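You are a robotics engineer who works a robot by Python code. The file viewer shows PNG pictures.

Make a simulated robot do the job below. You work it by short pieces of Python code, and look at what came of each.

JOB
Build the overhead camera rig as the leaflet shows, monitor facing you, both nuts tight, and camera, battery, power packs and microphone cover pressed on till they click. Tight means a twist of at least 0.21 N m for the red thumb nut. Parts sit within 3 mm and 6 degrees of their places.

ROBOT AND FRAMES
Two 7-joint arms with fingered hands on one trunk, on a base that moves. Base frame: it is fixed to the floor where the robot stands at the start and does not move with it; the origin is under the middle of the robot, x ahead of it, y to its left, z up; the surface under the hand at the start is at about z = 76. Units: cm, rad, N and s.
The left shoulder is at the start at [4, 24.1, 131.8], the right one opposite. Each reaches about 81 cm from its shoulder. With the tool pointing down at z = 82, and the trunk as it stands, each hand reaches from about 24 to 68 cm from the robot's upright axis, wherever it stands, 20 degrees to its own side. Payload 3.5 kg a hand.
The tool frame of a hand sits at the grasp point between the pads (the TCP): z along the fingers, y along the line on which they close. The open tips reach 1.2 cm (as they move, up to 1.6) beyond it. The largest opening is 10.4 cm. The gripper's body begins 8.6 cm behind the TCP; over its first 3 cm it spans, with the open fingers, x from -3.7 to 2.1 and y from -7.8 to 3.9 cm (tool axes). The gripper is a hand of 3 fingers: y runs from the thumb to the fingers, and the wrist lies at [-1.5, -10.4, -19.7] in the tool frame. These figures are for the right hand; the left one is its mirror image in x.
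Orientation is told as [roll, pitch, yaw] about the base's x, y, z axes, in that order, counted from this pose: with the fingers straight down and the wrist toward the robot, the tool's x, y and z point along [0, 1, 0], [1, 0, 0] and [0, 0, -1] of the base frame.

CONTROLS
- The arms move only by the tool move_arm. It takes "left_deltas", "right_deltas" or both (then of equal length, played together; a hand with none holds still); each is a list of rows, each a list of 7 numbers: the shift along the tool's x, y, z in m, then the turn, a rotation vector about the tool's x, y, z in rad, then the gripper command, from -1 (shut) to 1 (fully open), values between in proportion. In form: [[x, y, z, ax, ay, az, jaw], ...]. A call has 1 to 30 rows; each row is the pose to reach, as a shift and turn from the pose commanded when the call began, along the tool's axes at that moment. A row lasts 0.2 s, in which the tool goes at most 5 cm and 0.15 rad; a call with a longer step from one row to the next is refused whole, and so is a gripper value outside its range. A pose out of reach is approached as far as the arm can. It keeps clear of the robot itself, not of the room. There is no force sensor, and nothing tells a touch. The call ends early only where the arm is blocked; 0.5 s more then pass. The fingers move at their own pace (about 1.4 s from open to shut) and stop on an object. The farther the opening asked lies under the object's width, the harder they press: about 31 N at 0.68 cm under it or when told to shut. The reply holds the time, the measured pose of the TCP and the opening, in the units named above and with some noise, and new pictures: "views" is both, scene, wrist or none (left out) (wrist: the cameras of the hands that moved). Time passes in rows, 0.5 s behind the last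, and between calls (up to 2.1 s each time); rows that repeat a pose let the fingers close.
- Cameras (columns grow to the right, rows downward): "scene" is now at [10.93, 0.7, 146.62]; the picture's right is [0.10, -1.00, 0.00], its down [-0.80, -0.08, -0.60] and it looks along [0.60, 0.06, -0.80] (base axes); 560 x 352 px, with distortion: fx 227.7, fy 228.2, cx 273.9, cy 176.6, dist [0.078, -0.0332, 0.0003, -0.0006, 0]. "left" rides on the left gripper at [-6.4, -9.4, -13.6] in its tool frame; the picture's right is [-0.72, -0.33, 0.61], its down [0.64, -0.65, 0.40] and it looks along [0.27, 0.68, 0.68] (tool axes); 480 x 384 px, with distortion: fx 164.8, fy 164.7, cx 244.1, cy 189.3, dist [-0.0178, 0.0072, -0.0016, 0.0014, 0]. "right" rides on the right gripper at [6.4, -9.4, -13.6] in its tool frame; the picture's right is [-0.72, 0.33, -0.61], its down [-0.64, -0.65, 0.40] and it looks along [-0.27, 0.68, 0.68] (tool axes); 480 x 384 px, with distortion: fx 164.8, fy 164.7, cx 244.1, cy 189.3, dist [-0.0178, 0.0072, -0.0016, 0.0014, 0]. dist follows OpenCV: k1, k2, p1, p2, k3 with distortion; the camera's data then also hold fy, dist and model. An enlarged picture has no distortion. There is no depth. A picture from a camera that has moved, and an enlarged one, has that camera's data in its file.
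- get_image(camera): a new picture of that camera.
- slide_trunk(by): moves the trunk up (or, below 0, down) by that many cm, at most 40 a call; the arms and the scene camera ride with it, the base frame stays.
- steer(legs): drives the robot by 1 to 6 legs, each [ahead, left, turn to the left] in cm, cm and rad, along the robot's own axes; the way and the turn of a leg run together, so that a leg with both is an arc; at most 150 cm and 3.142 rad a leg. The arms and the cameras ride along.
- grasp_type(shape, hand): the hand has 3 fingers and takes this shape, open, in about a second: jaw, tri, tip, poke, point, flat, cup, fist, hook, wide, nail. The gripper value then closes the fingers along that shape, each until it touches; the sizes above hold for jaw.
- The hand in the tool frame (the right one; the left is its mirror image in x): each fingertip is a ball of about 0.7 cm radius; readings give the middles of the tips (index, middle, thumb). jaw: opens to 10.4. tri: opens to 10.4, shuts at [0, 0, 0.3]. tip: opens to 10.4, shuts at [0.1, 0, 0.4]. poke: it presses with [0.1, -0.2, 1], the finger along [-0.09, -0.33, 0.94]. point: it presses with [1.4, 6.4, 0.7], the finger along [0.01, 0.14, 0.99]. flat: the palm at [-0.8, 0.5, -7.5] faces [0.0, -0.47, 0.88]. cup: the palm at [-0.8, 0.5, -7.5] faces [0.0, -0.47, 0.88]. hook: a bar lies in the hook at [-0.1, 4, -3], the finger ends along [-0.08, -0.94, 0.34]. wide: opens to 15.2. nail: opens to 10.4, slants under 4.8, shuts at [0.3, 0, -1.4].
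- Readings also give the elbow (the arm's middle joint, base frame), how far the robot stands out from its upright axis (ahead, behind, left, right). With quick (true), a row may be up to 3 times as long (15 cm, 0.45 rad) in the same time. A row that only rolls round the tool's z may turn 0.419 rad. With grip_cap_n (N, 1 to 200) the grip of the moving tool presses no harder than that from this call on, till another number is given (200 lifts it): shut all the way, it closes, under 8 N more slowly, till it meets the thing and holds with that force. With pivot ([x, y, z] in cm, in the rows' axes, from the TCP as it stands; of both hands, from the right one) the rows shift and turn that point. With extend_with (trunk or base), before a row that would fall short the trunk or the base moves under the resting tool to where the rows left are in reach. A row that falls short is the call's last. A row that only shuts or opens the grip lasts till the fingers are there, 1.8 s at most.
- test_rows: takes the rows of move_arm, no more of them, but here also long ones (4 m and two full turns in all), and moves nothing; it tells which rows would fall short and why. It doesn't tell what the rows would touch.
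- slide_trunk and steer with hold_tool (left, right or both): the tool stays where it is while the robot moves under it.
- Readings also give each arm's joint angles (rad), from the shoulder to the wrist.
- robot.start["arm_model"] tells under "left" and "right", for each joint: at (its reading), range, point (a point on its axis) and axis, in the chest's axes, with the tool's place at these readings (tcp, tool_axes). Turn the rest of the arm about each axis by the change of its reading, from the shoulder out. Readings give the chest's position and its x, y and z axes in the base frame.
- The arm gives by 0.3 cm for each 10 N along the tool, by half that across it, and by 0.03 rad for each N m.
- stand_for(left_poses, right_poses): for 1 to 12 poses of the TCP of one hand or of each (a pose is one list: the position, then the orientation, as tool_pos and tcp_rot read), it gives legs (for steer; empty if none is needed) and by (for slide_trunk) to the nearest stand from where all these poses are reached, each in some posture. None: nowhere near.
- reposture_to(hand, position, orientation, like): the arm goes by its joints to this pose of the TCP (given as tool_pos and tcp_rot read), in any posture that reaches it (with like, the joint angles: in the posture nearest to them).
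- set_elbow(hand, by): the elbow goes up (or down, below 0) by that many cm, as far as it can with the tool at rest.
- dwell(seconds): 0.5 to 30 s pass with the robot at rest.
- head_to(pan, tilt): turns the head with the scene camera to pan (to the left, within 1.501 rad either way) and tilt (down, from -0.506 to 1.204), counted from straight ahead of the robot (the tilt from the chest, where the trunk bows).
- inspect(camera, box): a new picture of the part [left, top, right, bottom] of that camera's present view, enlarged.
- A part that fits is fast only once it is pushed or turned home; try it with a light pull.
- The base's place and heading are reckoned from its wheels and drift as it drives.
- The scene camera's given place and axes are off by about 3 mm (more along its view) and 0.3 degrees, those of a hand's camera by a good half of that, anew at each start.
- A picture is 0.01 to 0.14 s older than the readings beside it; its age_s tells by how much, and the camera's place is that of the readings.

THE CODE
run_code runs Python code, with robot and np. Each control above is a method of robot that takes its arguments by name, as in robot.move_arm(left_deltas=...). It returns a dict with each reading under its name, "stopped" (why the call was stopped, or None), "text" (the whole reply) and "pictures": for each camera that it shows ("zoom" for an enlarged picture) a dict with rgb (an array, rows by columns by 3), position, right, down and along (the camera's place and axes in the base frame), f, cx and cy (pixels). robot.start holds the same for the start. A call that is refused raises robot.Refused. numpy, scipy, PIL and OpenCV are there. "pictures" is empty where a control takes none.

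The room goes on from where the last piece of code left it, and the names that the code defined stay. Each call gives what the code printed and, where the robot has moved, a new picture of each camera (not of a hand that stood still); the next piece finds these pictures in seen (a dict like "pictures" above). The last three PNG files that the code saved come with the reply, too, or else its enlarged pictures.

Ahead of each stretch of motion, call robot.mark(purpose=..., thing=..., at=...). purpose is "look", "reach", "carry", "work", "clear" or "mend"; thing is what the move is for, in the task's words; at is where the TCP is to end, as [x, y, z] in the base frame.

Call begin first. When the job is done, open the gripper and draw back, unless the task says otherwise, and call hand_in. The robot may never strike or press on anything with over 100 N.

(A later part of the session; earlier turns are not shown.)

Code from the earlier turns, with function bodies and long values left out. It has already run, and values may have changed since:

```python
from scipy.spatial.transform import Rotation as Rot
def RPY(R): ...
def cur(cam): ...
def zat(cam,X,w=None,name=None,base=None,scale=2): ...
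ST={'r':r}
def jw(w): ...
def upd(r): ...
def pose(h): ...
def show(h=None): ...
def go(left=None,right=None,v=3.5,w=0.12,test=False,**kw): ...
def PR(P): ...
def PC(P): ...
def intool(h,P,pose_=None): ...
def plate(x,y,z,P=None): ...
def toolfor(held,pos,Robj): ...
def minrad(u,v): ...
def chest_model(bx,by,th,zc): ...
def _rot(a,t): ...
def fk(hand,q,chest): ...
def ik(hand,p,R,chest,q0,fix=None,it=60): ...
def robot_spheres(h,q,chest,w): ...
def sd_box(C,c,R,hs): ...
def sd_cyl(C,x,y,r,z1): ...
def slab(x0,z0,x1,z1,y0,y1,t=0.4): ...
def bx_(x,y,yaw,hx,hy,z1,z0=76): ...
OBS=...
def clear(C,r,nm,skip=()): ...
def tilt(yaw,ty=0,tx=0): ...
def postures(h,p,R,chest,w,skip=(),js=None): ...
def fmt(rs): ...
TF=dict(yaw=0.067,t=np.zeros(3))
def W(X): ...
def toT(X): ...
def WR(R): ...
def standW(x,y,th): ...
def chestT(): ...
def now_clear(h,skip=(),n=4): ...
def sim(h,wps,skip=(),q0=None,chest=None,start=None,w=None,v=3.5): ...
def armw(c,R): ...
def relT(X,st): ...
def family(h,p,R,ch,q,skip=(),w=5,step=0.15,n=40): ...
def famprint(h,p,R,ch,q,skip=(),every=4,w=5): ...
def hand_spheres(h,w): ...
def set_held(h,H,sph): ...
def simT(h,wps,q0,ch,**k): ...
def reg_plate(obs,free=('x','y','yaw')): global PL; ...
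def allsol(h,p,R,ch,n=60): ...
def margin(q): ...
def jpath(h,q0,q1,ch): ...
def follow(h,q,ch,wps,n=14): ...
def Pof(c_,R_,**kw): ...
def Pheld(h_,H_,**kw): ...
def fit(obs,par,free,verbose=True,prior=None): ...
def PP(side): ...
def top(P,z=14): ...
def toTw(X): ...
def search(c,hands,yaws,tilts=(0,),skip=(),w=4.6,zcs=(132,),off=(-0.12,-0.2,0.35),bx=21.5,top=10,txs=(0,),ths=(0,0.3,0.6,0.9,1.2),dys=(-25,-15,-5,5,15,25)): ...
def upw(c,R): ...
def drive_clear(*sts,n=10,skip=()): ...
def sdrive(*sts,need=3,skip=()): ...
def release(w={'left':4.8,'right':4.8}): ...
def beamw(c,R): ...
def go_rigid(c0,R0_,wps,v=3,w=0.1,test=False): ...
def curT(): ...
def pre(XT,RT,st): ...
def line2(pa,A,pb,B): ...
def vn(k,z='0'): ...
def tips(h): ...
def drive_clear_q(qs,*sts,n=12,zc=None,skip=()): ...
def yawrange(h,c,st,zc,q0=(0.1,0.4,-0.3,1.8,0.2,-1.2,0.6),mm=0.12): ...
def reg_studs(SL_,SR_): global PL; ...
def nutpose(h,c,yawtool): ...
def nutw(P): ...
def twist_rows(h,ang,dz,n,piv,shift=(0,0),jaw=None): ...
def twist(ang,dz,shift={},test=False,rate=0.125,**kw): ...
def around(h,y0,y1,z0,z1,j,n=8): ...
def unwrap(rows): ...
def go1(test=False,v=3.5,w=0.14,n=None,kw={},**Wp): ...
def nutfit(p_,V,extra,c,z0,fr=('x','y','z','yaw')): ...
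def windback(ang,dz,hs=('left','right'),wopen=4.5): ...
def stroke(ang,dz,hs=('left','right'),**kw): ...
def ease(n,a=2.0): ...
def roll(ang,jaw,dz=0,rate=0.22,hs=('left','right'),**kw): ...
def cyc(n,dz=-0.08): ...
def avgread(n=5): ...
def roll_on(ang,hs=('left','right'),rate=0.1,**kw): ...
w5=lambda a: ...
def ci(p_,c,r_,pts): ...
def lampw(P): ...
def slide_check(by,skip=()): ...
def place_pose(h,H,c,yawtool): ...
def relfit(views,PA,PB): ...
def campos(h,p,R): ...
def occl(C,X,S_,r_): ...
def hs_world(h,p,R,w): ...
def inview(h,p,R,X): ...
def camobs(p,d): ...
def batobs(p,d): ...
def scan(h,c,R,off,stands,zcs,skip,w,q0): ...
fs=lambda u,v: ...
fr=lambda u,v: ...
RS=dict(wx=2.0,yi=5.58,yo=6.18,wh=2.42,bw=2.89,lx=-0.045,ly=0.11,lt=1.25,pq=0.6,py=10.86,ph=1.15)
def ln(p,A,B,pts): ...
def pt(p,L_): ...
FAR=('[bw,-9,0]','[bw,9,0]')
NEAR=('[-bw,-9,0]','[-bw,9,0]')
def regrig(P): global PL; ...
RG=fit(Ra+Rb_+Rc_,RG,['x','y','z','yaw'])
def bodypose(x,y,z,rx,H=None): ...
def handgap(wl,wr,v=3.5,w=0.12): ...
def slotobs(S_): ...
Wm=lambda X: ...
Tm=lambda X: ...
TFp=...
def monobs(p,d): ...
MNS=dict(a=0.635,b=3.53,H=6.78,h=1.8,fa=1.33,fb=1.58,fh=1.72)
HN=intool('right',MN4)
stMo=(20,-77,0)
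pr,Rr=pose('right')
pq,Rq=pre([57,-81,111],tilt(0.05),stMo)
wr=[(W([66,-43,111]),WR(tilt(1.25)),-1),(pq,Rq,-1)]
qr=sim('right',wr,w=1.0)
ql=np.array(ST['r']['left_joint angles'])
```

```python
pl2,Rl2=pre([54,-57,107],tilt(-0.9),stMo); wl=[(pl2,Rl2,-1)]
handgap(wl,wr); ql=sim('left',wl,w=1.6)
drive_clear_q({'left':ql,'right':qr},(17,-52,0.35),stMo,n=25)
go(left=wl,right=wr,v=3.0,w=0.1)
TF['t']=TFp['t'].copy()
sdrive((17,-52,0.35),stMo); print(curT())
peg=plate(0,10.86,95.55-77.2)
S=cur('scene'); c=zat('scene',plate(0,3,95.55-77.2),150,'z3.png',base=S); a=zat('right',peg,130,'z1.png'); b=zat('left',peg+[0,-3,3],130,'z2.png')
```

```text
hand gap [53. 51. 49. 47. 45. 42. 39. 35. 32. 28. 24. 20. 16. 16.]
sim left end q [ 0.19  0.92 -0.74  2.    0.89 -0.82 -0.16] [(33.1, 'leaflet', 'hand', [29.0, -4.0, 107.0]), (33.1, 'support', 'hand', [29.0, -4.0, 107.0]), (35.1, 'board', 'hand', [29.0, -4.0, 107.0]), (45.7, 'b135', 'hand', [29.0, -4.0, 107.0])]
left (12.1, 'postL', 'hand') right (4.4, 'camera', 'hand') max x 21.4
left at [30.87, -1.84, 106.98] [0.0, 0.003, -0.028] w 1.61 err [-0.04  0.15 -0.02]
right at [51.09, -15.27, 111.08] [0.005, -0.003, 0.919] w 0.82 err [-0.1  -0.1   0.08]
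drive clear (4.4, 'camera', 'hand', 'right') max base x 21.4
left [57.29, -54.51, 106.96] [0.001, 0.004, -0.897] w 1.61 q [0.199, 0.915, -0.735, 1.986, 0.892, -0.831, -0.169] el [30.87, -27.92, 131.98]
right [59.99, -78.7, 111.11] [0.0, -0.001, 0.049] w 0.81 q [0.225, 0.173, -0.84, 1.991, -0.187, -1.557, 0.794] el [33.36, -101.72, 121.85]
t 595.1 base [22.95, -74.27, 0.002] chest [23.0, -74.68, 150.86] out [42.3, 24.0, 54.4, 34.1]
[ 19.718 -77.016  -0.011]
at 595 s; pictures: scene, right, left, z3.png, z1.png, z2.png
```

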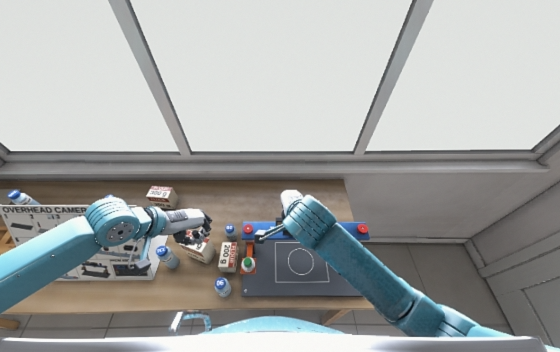

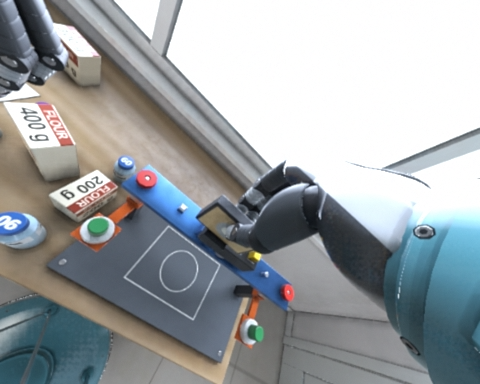

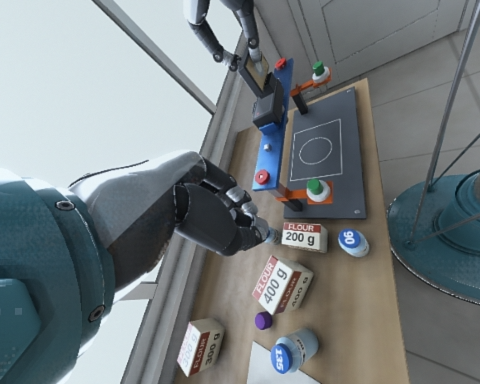

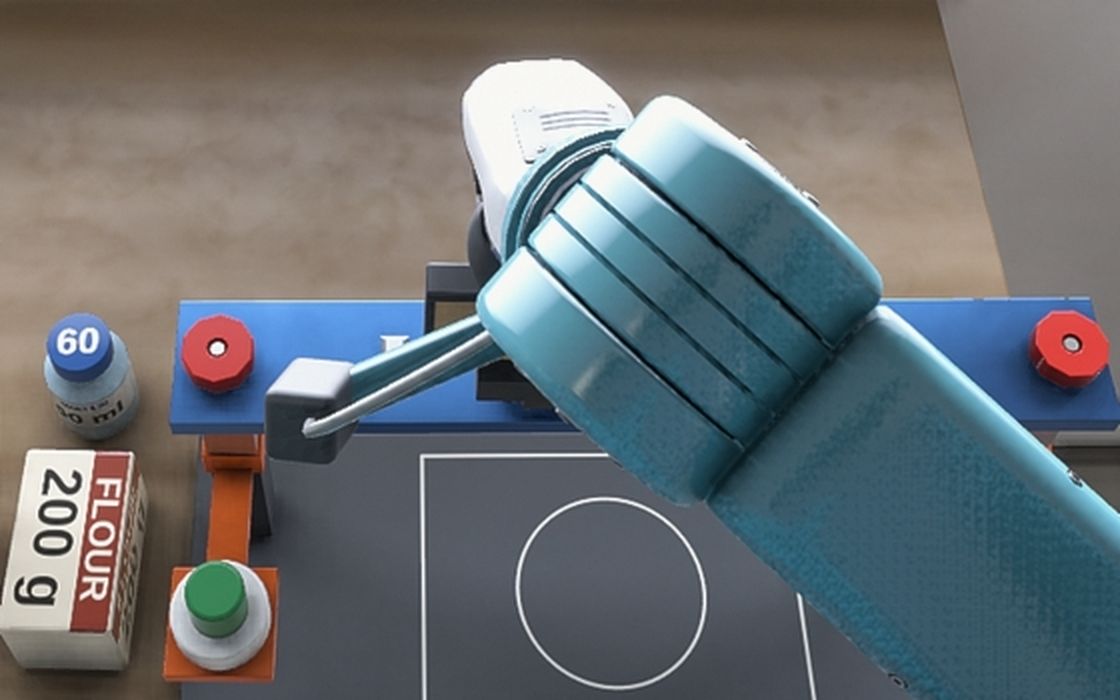

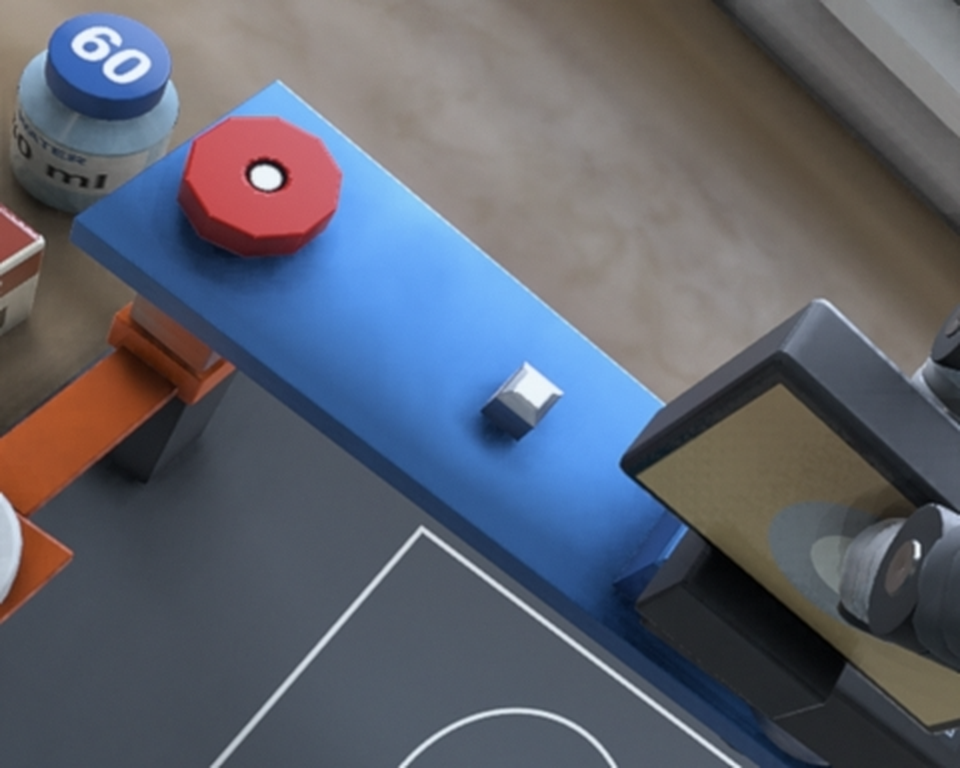

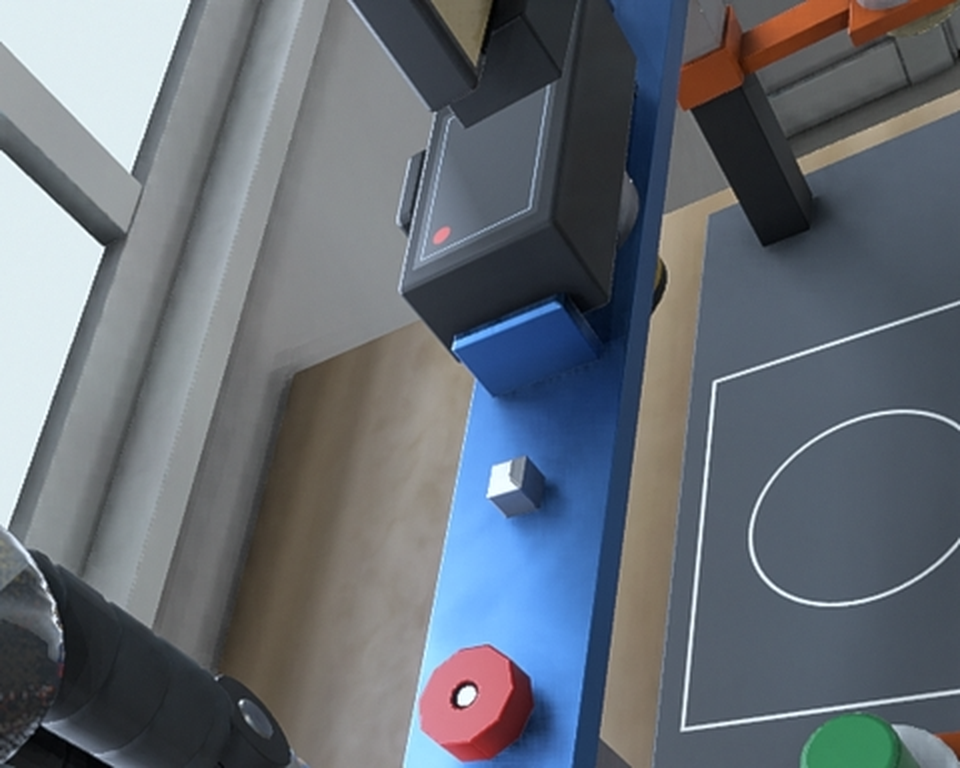

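```python
RS.update(D=18.5,zs=1.5,be=20.5)
Ra=pt(a,[('[-pq,py+pq,0]',481,412),('[-pq,py-pq,0]',517,440),('[pq,py+pq,ph]',526,361),('[pq,py-pq,ph]',564,395),('[-pq,py-pq,ph]',531,426),('[-pq,py+pq,ph]',494,395),('[0,D,zs]',266,177),('[bw,be,0]',279,80),('[-bw,be,0]',76,217),('[-wx,yo,0]',616,580)])+ln(a,*FAR,[(450,226),(660,402)])
Rb_=pt(b,[('[pq,py+pq,0]',507,518),('[-pq,py+pq,0]',538,508),('[pq,py+pq,ph]',486,494),('[-pq,py-pq,ph]',526,455),('[pq,py-pq,ph]',494,465),('[0,D,zs]',466,695),('[wx,yo,0]',494,396),('[-wx,yo,0]',596,358),('[wx,yo,wh]',452,349)])+ln(b,*FAR,[(473,382),(407,750)])+ln(b,*NEAR,[(668,10),(580,755)])
Rc_=pt(c,[('[0,D,zs]',217,348),('[0,-D,zs]',1072,344),('[bw,be,0]',181,300),('[-bw,be,0]',171,423),('[bw,-be,0]',1090,298)])
RG=fit(Ra+Rb_+Rc_,dict(RG,**RS),['x','y','z','yaw','be','zs'])
Ga=fit(Ra,dict(RG,z=95.55),['x','y','yaw']); Gb=fit(Rb_,dict(RG,z=95.55),['x','y','yaw']); Gc=fit(Rc_,dict(RG,z=95.55),['x','y','yaw'])
regrig(RG)
peg=(PC(Ga)+PR(Ga)@[0,10.86,0]+PC(Gb)+PR(Gb)@[0,10.86,0])/2; print(peg)
pm,Rm_=toolfor(HN,peg+[0,0,2.4],RG['yaw']); print(pm,RPY(Rm_))
wr=[(pm+[-1,0,3.5],Rm_,-1),(pm,Rm_,-1)]
sim('right',wr,w=1,skip=('walls',)); go(right=wr,v=2.0)
a=zat('right',peg+[0,1,3],170,'z1.png'); b=zat('left',peg+[0,0,3.5],90,'z2.png'); c=zat('scene',peg+[0,0,3],60,'z3.png')
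```

```text
x=64.861(0.012) y=-84.998(0.008) z=95.605(0.016) yaw=0.008(0.001) be=20.502(0.016) zs=1.285(0.029) | rms 0.108 max 0.38@25
x=64.841(0.026) y=-85.100(0.009) yaw=0.005(0.002) | rms 0.049 max 0.13@9
x=64.989(0.017) y=-85.092(0.013) yaw=0.015(0.001) | rms 0.049 max 0.14@7
x=64.843(0.015) y=-84.719(0.014) yaw=0.004(0.001) | rms 0.057 max 0.12@1
[ 64.805 -74.237  95.55 ]
[ 64.969 -74.067 103.42 ] [-0.002  0.002  0.074]
sim right end q [ 0.33  0.03 -0.88  1.5  -0.21 -1.24  0.86] [(1.2, 'beam', 'hand', [62.0, -76.0, 103.0]), (1.5, 'camera', 'hand', [62.0, -76.0, 103.0]), (3.9, 'postL', 'hand', [62.0, -76.0, 103.0]), (9.1, 'battery', 'hand', [58.0, -80.0, 111.0])]
right at [64.91, -74.02, 103.26] [-0.003, 0.002, 0.073] w 0.86 err [-0.06  0.05 -0.16]
at 597 s; pictures: scene, right, z1.png, z2.png, z3.png
```

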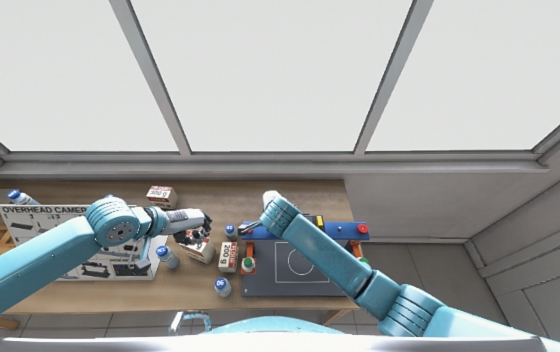

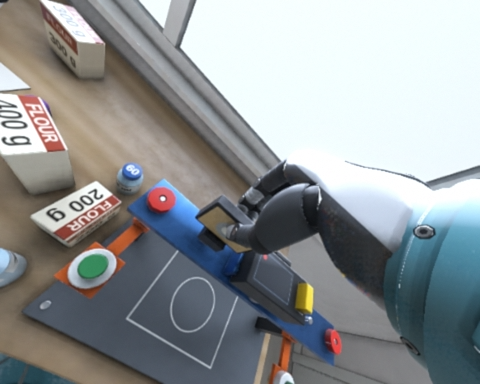

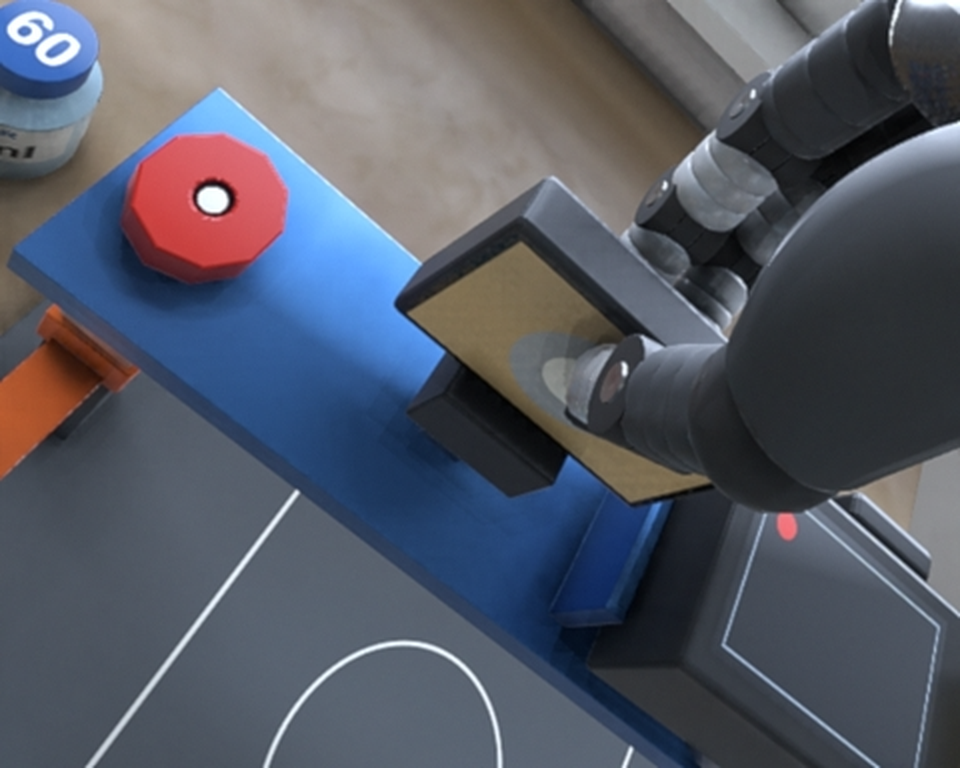

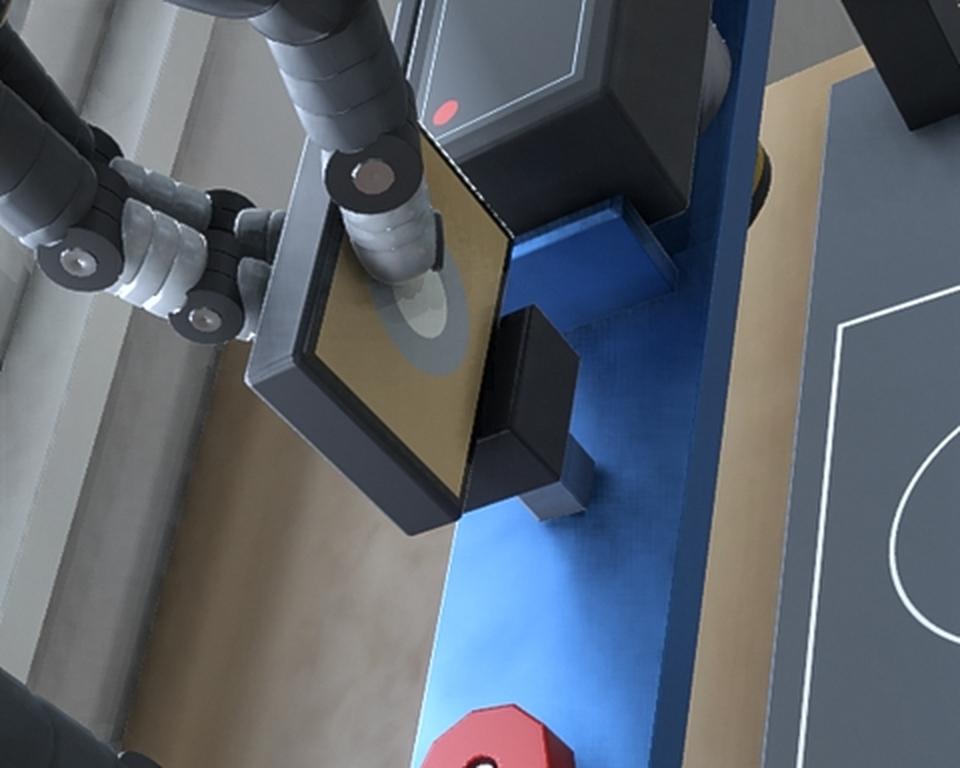

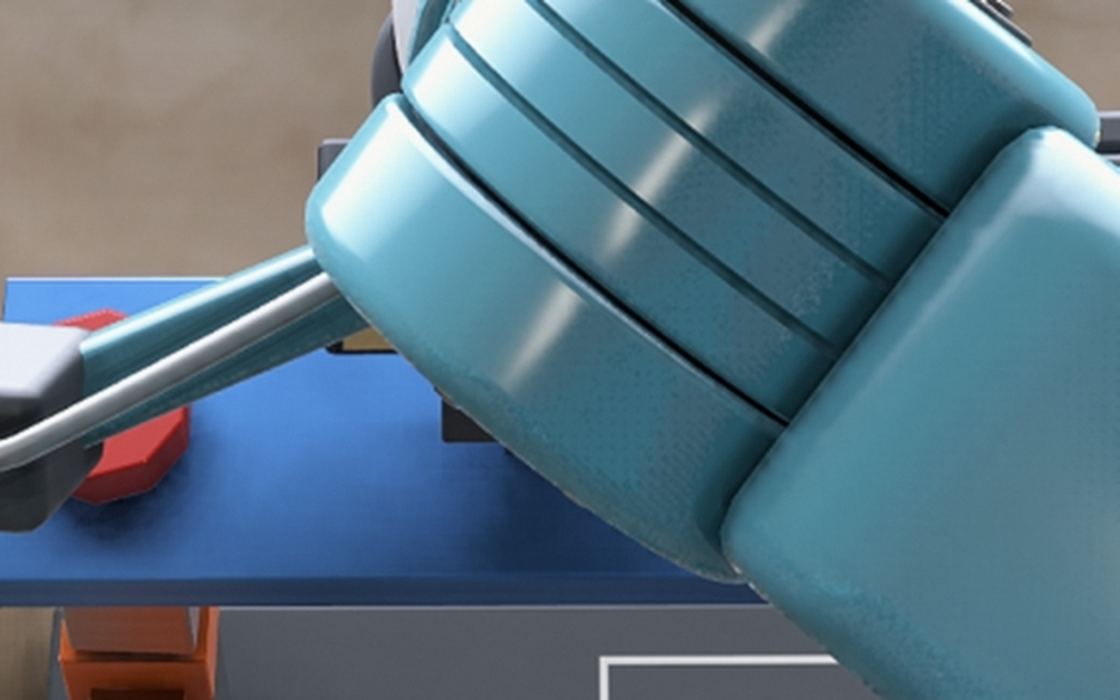

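```python
Ma=monobs(a,dict(TA=(553,175),TB=(520,220),SB=(393,305),SC=(632,506),FC=(555,483),GC=(511,497),GB=(405,411),FB=(443,394)))
Ra=pt(a,[('[0,D,zs]',212,199),('[bw,be,0]',219,88),('[-bw,be,0]',13,250),('[-wx,yo,0]',553,612),('[-wx,yi,wh]',621,624)])+ln(a,*FAR,[(320,175),(418,261)])
Mb=monobs(b,dict(TA=(244,381),TB=(298,358),SA=(411,536),SB=(463,517),SC=(514,235),FB=(511,430),FC=(533,304),GC=(580,358),GB=(559,482)))
Rb_=pt(b,[('[pq,py+pq,0]',540,522),('[-pq,py+pq,0]',585,511),('[-pq,py-pq,0]',595,464),('[-wx,yo,0]',674,289),('[-wx,yi,wh]',621,196)])+ln(b,*FAR,[(455,525),(416,755)])
Mc=monobs(c,dict(TA=(320,139),SB=(326,353),GB=(442,441)))
Rc_=pt(c,[('[bw,be,0]',8,278)])+ln(c,*NEAR,[(10,577),(650,577)])+ln(c,*FAR,[(210,278)])
PM=fit(Ma+Mb+Mc,Pheld('right',HN,**MNS),['x','y','z','yaw','rx','ry','fa','fb','fh']); G=fit(Ra+Rb_+Rc_,RG,['x','y','z','yaw'])
for o_ in(Ma,Mb): fit(o_,PM,['x','y','z','yaw','rx','ry'])
for o_ in(Ra,Rb_): fit(o_,G,['x','y','yaw'])
def shiftobs(O,dy): 
    f=lambda e:f"np.array({e})-np.array([0,{dy},0])"
    return [(p_,([f(e[0]),f(e[1])] if isinstance(e,list) else f(e)),u,v) for p_,e,u,v in O]
Gp=dict(G); Gp.update(zip('xyz',PC(G)+PR(G)@[0,G['py'],0]))
off=relfit([(Ma,shiftobs(Ra,'py')),(Mb,shiftobs(Rb_,'py')),(Mc,shiftobs(Rc_,'py'))],PM,Gp)
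foot=lambda O:[o for o in O if 'fa' in o[1]]
off2=relfit([(foot(Ma),shiftobs(Ra,'py')),(foot(Mb),shiftobs(Rb_[:3],'py'))],PM,Gp)
```

```text
x=64.773(0.021) y=-73.941(0.014) z=97.725(0.019) yaw=0.027(0.004) rx=0.015(0.002) ry=0.022(0.005) fa=1.322(0.02) fb=1.588(0.012) fh=1.711(0.026) | rms 0.080 max 0.18@18
x=64.880(0.022) y=-84.930(0.012) z=95.551(0.018) yaw=0.008(0.001) | rms 0.063 max 0.25@14
x=64.963(0.044) y=-74.080(0.041) z=97.425(0.105) yaw=0.025(0.006) rx=0.016(0.005) ry=0.035(0.008) | rms 0.020 max 0.04@2
x=65.015(0.082) y=-74.383(0.112) z=97.311(0.106) yaw=0.013(0.006) rx=0.008(0.004) ry=0.026(0.007) | rms 0.027 max 0.06@4
x=64.923(0.029) y=-84.960(0.013) yaw=0.009(0.002) | rms 0.040 max 0.09@3
x=64.969(0.041) y=-84.931(0.018) yaw=0.021(0.004) | rms 0.033 max 0.07@1
offset [-0.06 -0.05 -2.05] res [0.03, 0.03, 0.01]
offset [-0.05 -0.07 -2.04] res [0.02, 0.02]
at 597 s; pictures: none, as the robot has not moved
```

```python
pr,Rr=pose('right'); cM=PC(PM); dR=Rot.from_rotvec([-0.012,-0.024,-0.012]).as_matrix()
p1=cM+dR@(pr-cM)+[-0.06,-0.06,0]; R1=dR@Rr; zh=pr[2]
go(right=[(p1+[0,0,-0.35],R1,-1),(p1+[0,0,-1.3],R1,-1)],v=0.3); print('down',zh-pose('right')[0][2])
a=zat('right',peg+[0,1,3],170,'z1.png'); b=zat('left',peg+[0,0,3.5],90,'z2.png')
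```

```text
right at [64.79, -73.97, 102.24] [-0.015, -0.02, 0.064] w 0.86 err [0.07 0.04 0.28]
down 1.0200000000000102
at 599 s; pictures: scene, right, z1.png, z2.png
```

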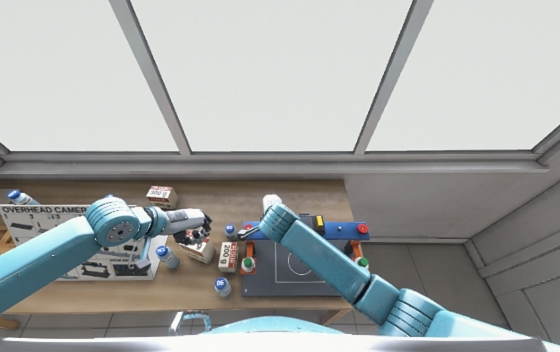

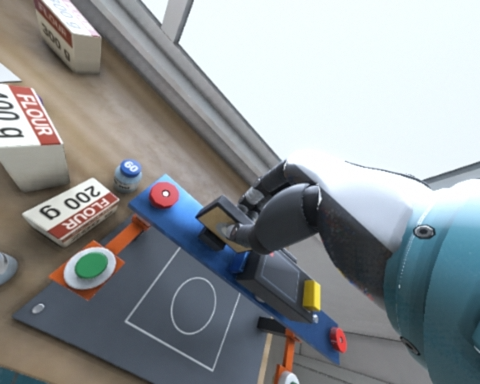

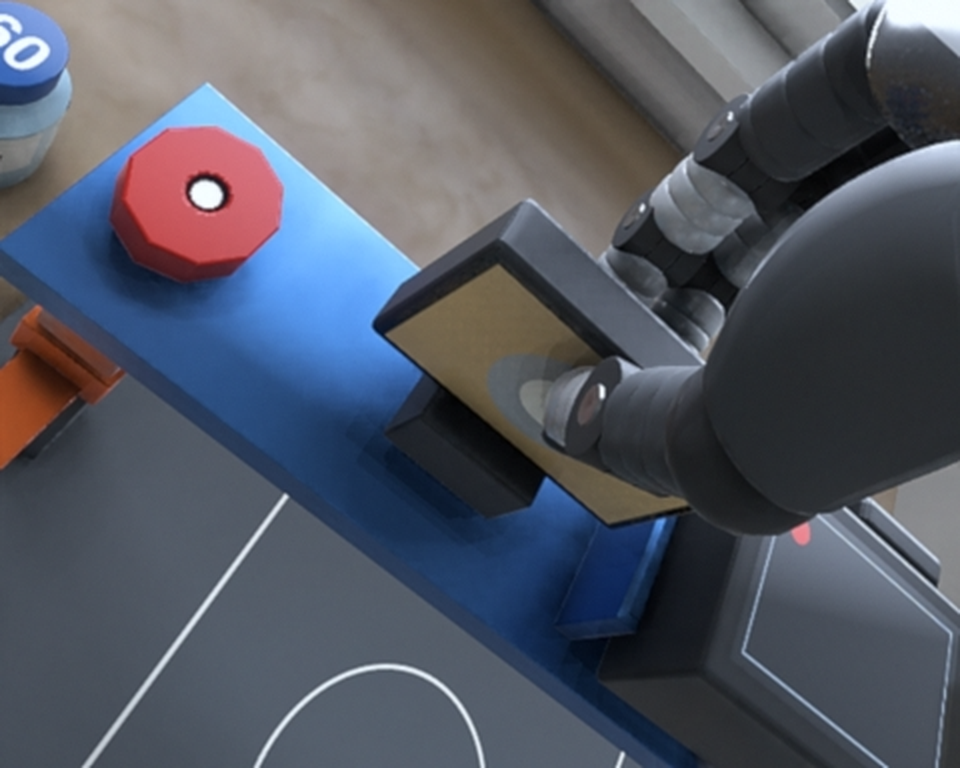

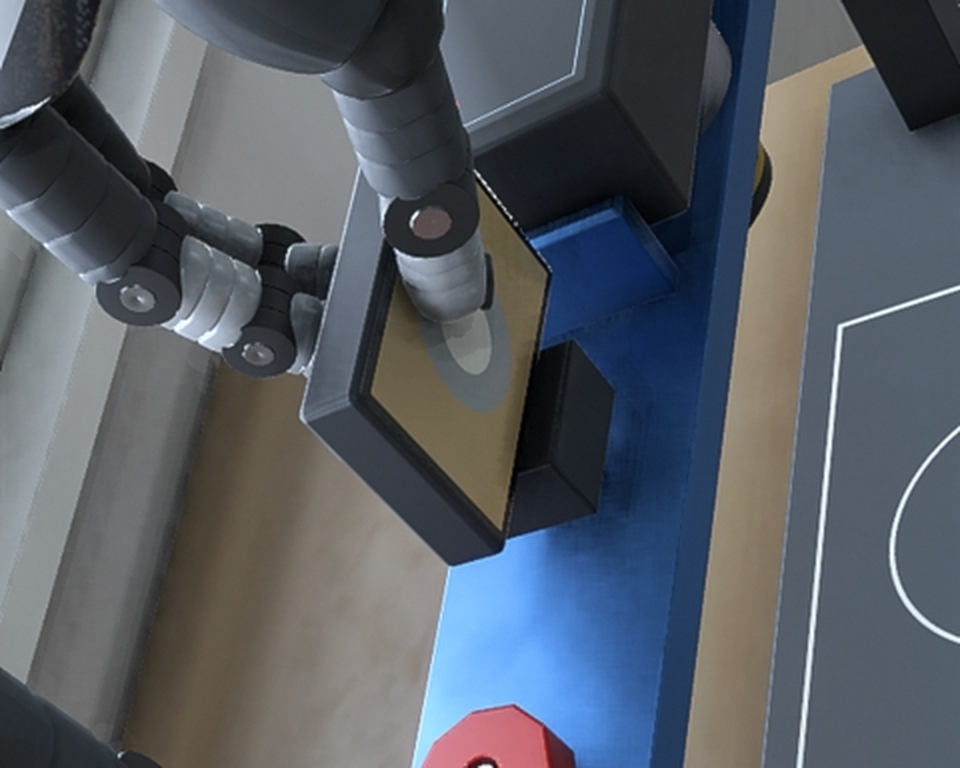

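```python
Ma=monobs(a,dict(TA=(529,197),TB=(496,242),SB=(371,326),SC=(609,527),FC=(532,504),GC=(488,518),GB=(383,433),FB=(420,416)))
Ra=pt(a,[('[0,D,zs]',206,193),('[bw,be,0]',207,82),('[-wx,yo,0]',555,627),('[-wx,yi,wh]',633,634)])+ln(a,*FAR,[(312,175),(418,266)])
Mb=monobs(b,dict(TA=(299,418),TB=(355,396),SA=(451,567),SB=(502,549),SC=(552,270),FB=(552,464),FC=(572,339),GC=(616,391),GB=(596,513)))
Rb2=[(b,)+o[1:] for o in Rb_]
PM2=fit(Ma+Mb,PM,['x','y','z','yaw','rx','ry'])
off=relfit([(Ma,shiftobs(Ra,'py')),(Mb,shiftobs(Rb2,'py'))],PM2,Gp); intool('right',PM2)
```

```text
x=64.806(0.017) y=-74.190(0.019) z=96.328(0.024) yaw=0.019(0.004) rx=0.008(0.003) ry=-0.006(0.004) | rms 0.059 max 0.12@3
offset [ 0.08 -0.01 -0.92] res [0.03, 0.03]
right in tool: origin [-0.13 -0.12  5.91] rot vs upright [ 0.021  0.015 -0.045]
at 599 s; pictures: none, as the robot has not moved
```

```python
pr,Rr=pose('right'); zh=pr[2]
go(right=[(pr+[0.05,0,-1.1],Rr,-1)],v=0.3); print('down',zh-pose('right')[0][2])
a=zat('right',peg+[0,1,3],170,'z1.png'); b=zat('left',peg+[0,0,3.5],90,'z2.png')
```

```text
right at [64.89, -73.84, 101.26] [-0.015, -0.022, 0.064] w 0.86 err [0.05 0.13 0.12]
down 0.9799999999999898
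at 600 s; pictures: scene, right, z1.png, z2.png
```

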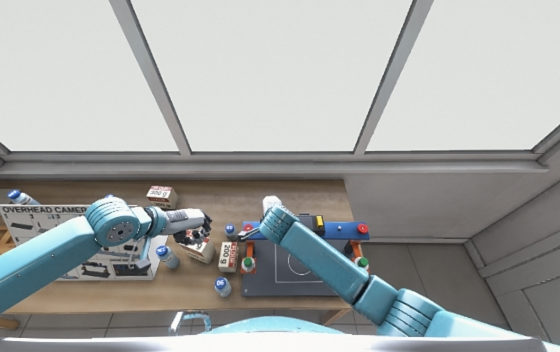

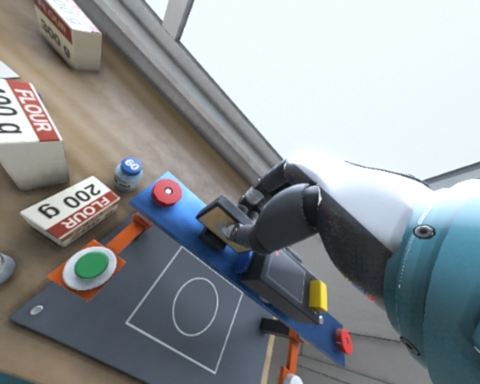

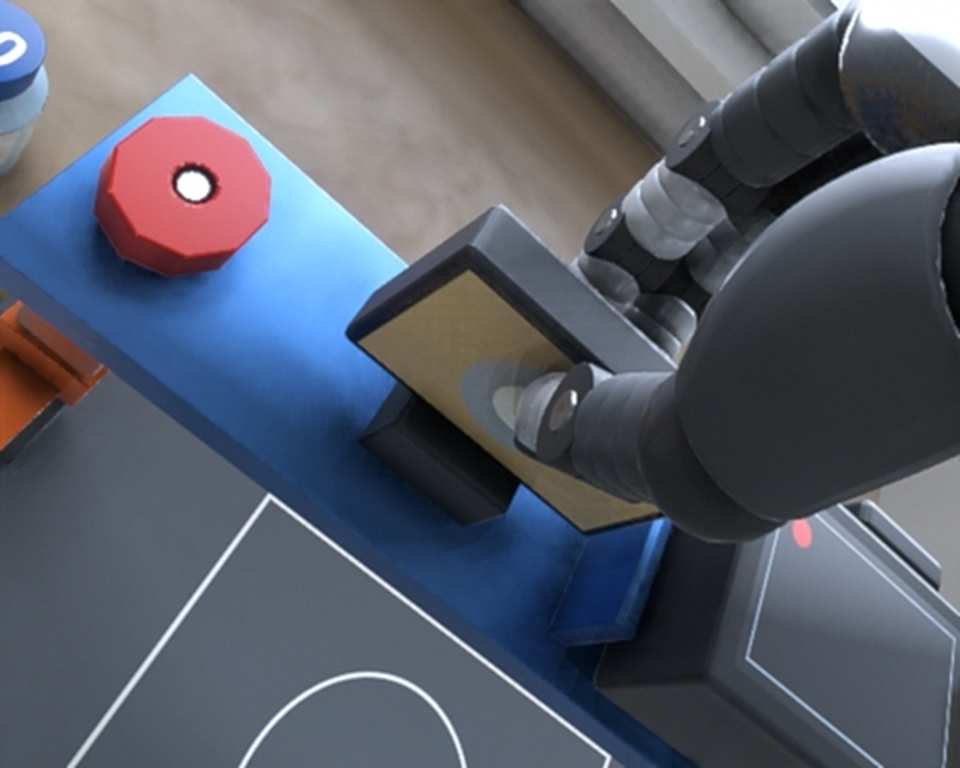

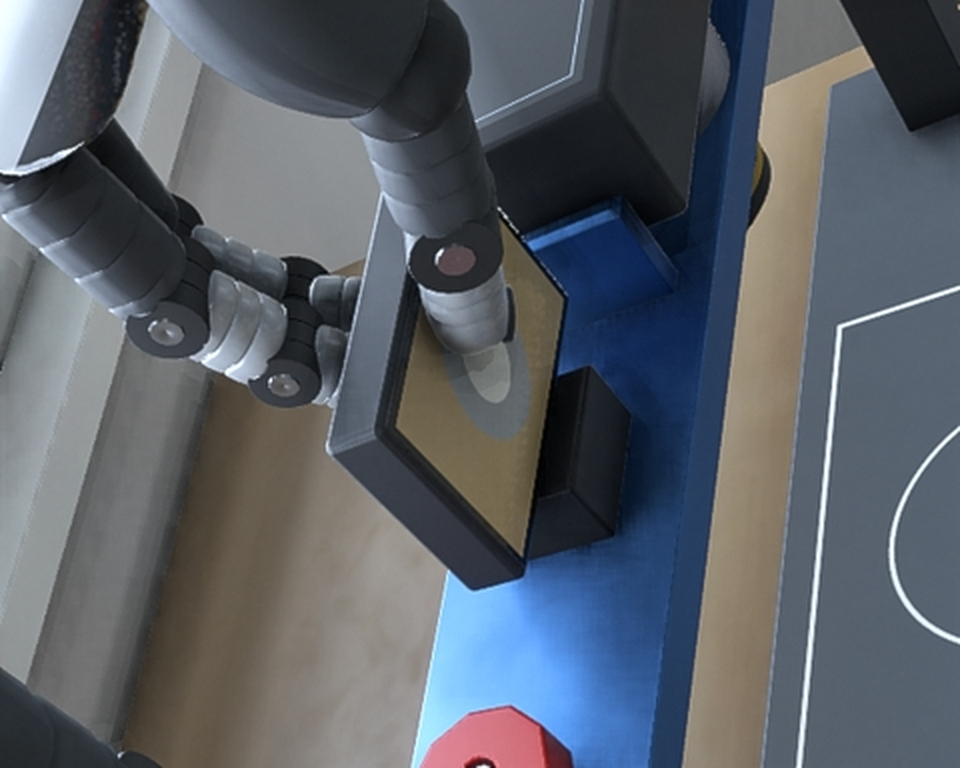

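```python
Ma=monobs(a,dict(TA=(501,203),TB=(468,248),SB=(344,333),SC=(583,534),FC=(506,513),GC=(463,526),GB=(358,441),FB=(395,424)))
Ra=pt(a,[('[0,D,zs]',193,185),('[bw,be,0]',190,73),('[-wx,yo,0]',550,633),('[-wx,yi,wh]',633,639)])+ln(a,*FAR,[(300,169),(406,263)])
Mb=monobs(b,dict(TA=(326,452),TB=(382,429),SA=(472,591),SB=(524,574),SC=(569,297),FB=(571,490),FC=(589,365),GC=(632,417),GB=(615,535)))
Rb2=[(b,)+o[1:] for o in Rb_]
PM3=fit(Ma+Mb,PM2,['x','y','z','yaw','rx','ry'])
off=relfit([(Ma,shiftobs(Ra,'py')),(Mb,shiftobs(Rb2,'py'))],PM3,Gp)
if abs(off[2])<0.2:
    robot.mark(purpose='clear',thing='monitor',at=[58,-90,110])
    release({'right':3.4})
    b=zat('left',peg+[0,0,3.5],90,'z2.png')
```

```text
x=64.734(0.018) y=-74.048(0.019) z=95.645(0.026) yaw=0.022(0.004) rx=0.000(0.003) ry=-0.009(0.004) | rms 0.067 max 0.13@3
offset [ 0.01  0.01 -0.04] res [0.01, 0.01]
{'right': (3.26, [64.75, -73.94, 101.1])}
at 601 s; pictures: scene, right, z2.png
```

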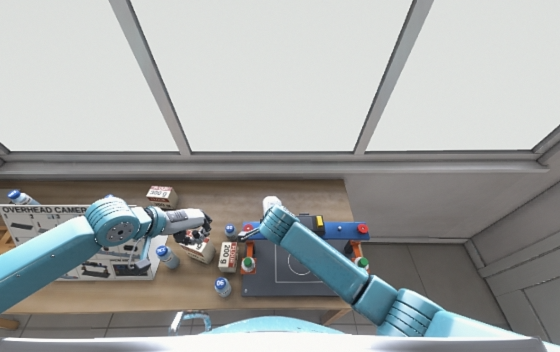

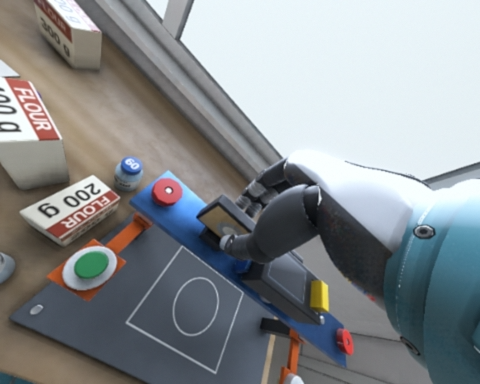

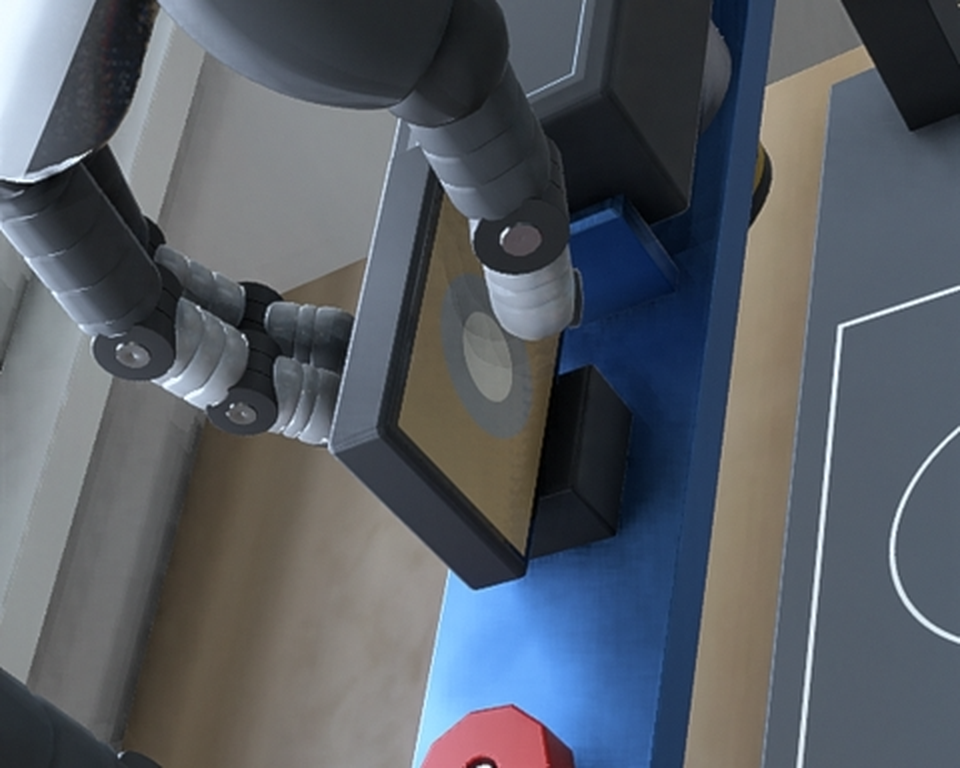

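```python
OBS['monitor']=('box',[61.7,-76.55,99],np.eye(3),[0.7,3.6,3.4])
stMi=(20,-95,0)
pl,Rl=pose('left'); pr,Rr=pose('right')
pq,Rq=pre([53,-121,104],tilt(0.9),stMi); pp,Rp=pre([57,-92,108],tilt(-0.45),stMi)
wr=[(pr+[0,0,5],Rr,jw(3.4)),(W([57,-86,108]),WR(tilt(0.35)),jw(4)),(pq,Rq,jw(4.6))]
wl=[(pl+[0.3,-2,0.5],Rl,-1),(pp,Rp,-1)]
handgap(wl,wr,v=2.6); ql=sim('left',wl,w=1.6); qr=sim('right',wr,skip=('monitor',)); sim('right',wr[1:],start=wr[0][:2])
t=go(left=wl,right=wr,test=True,v=2.6); drive_clear_q({'left':ql,'right':qr},stMi,n=20)
```

```text
hand gap [ 8.  8.  7.  8. 10. 13. 14. 14. 15. 16. 17. 18. 20. 21. 22. 22.]
sim left end q [ 0.23  0.28 -0.83  1.92  0.09 -1.28  0.46] [(4.1, 'monitor', 'hand', [57.0, -74.0, 108.0]), (7.7, 'walls', 'hand', [57.0, -74.0, 108.0]), (8.7, 'postL', 'hand', [56.0, -70.0, 108.0]), (9.2, 'camera', 'hand', [57.0, -74.0, 108.0])]
sim right end q [ 0.21  1.08 -0.86  1.88  1.08 -0.58 -0.32] [(3.0, 'walls', 'hand', [62.0, -76.0, 102.0]), (4.1, 'camera', 'hand', [62.0, -76.0, 102.0]), (4.9, 'battery', 'hand', [55.0, -93.0, 107.0]), (5.5, 'beam', 'hand', [62.0, -76.0, 102.0])]
sim right end q [ 0.21  1.09 -0.87  1.88  1.08 -0.58 -0.32] [(3.1, 'monitor', 'hand', [61.0, -77.0, 106.0]), (5.0, 'battery', 'hand', [55.0, -92.0, 107.0]), (5.8, 'camera', 'hand', [54.0, -96.0, 107.0]), (6.5, 'walls', 'hand', [53.0, -103.0, 104.0])]
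16 rows: every row is in reach
left fingertips at the last pose, as now bent (base frame): [[60.9, -72.3, 107.7], [61.8, -70.9, 107.7], [58.5, -70.6, 107.7]]
right fingertips at the last pose, as now bent (base frame): [[57.1, -98.0, 103.5], [58.5, -99.0, 103.5], [54.6, -102.2, 103.6]]
left (4.0, 'battery', 'hand') right (6.3, 'walls', 'hand') max x 20.0
at 601 s; pictures: scene
```

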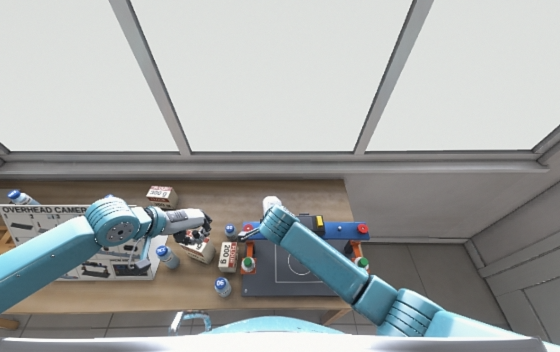

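```python
go(left=wl,right=wr,v=2.6)
robot.mark(purpose='carry',thing='microphone',at=plate(0,-10.86,20.7).round(1).tolist())
sdrive(stMi); print(curT())
rp=plate(0,-10.86,95.55-77.2)
a=zat('left',rp+[0,-2,1],150,'z1.png'); b=zat('right',rp+[0,0,3],130,'z2.png'); c=zat('scene',rp+[0,0,1],100,'z3.png')
```

```text
left at [60.01, -71.28, 108.0] [-0.002, 0.0, -0.449] w 1.55 err [ 0.07 -0.05  0.  ]
right at [56.3, -100.27, 103.78] [-0.002, -0.002, 0.903] w 4.39 err [ 0.3  -0.04 -0.22]
drive clear (4.0, 'battery', 'hand', 'left') max base x 20.0
left [60.34, -89.05, 108.03] [-0.005, -0.001, -0.442] w 1.55 q [0.23, 0.272, -0.82, 1.922, 0.087, -1.274, 0.456] el [33.49, -62.49, 122.47]
right [56.93, -118.14, 103.91] [-0.004, -0.001, 0.91] w 4.39 q [0.229, 1.086, -0.888, 1.873, 1.084, -0.56, -0.321] el [31.32, -142.47, 135.62]
t 607.3 base [23.31, -92.49, 0.017] chest [23.47, -92.68, 150.72] out [42.9, 24.0, 37.0, 57.1]
[ 20.091 -94.559   0.009]
at 607 s; pictures: scene, right, left, z1.png, z2.png, z3.png
```

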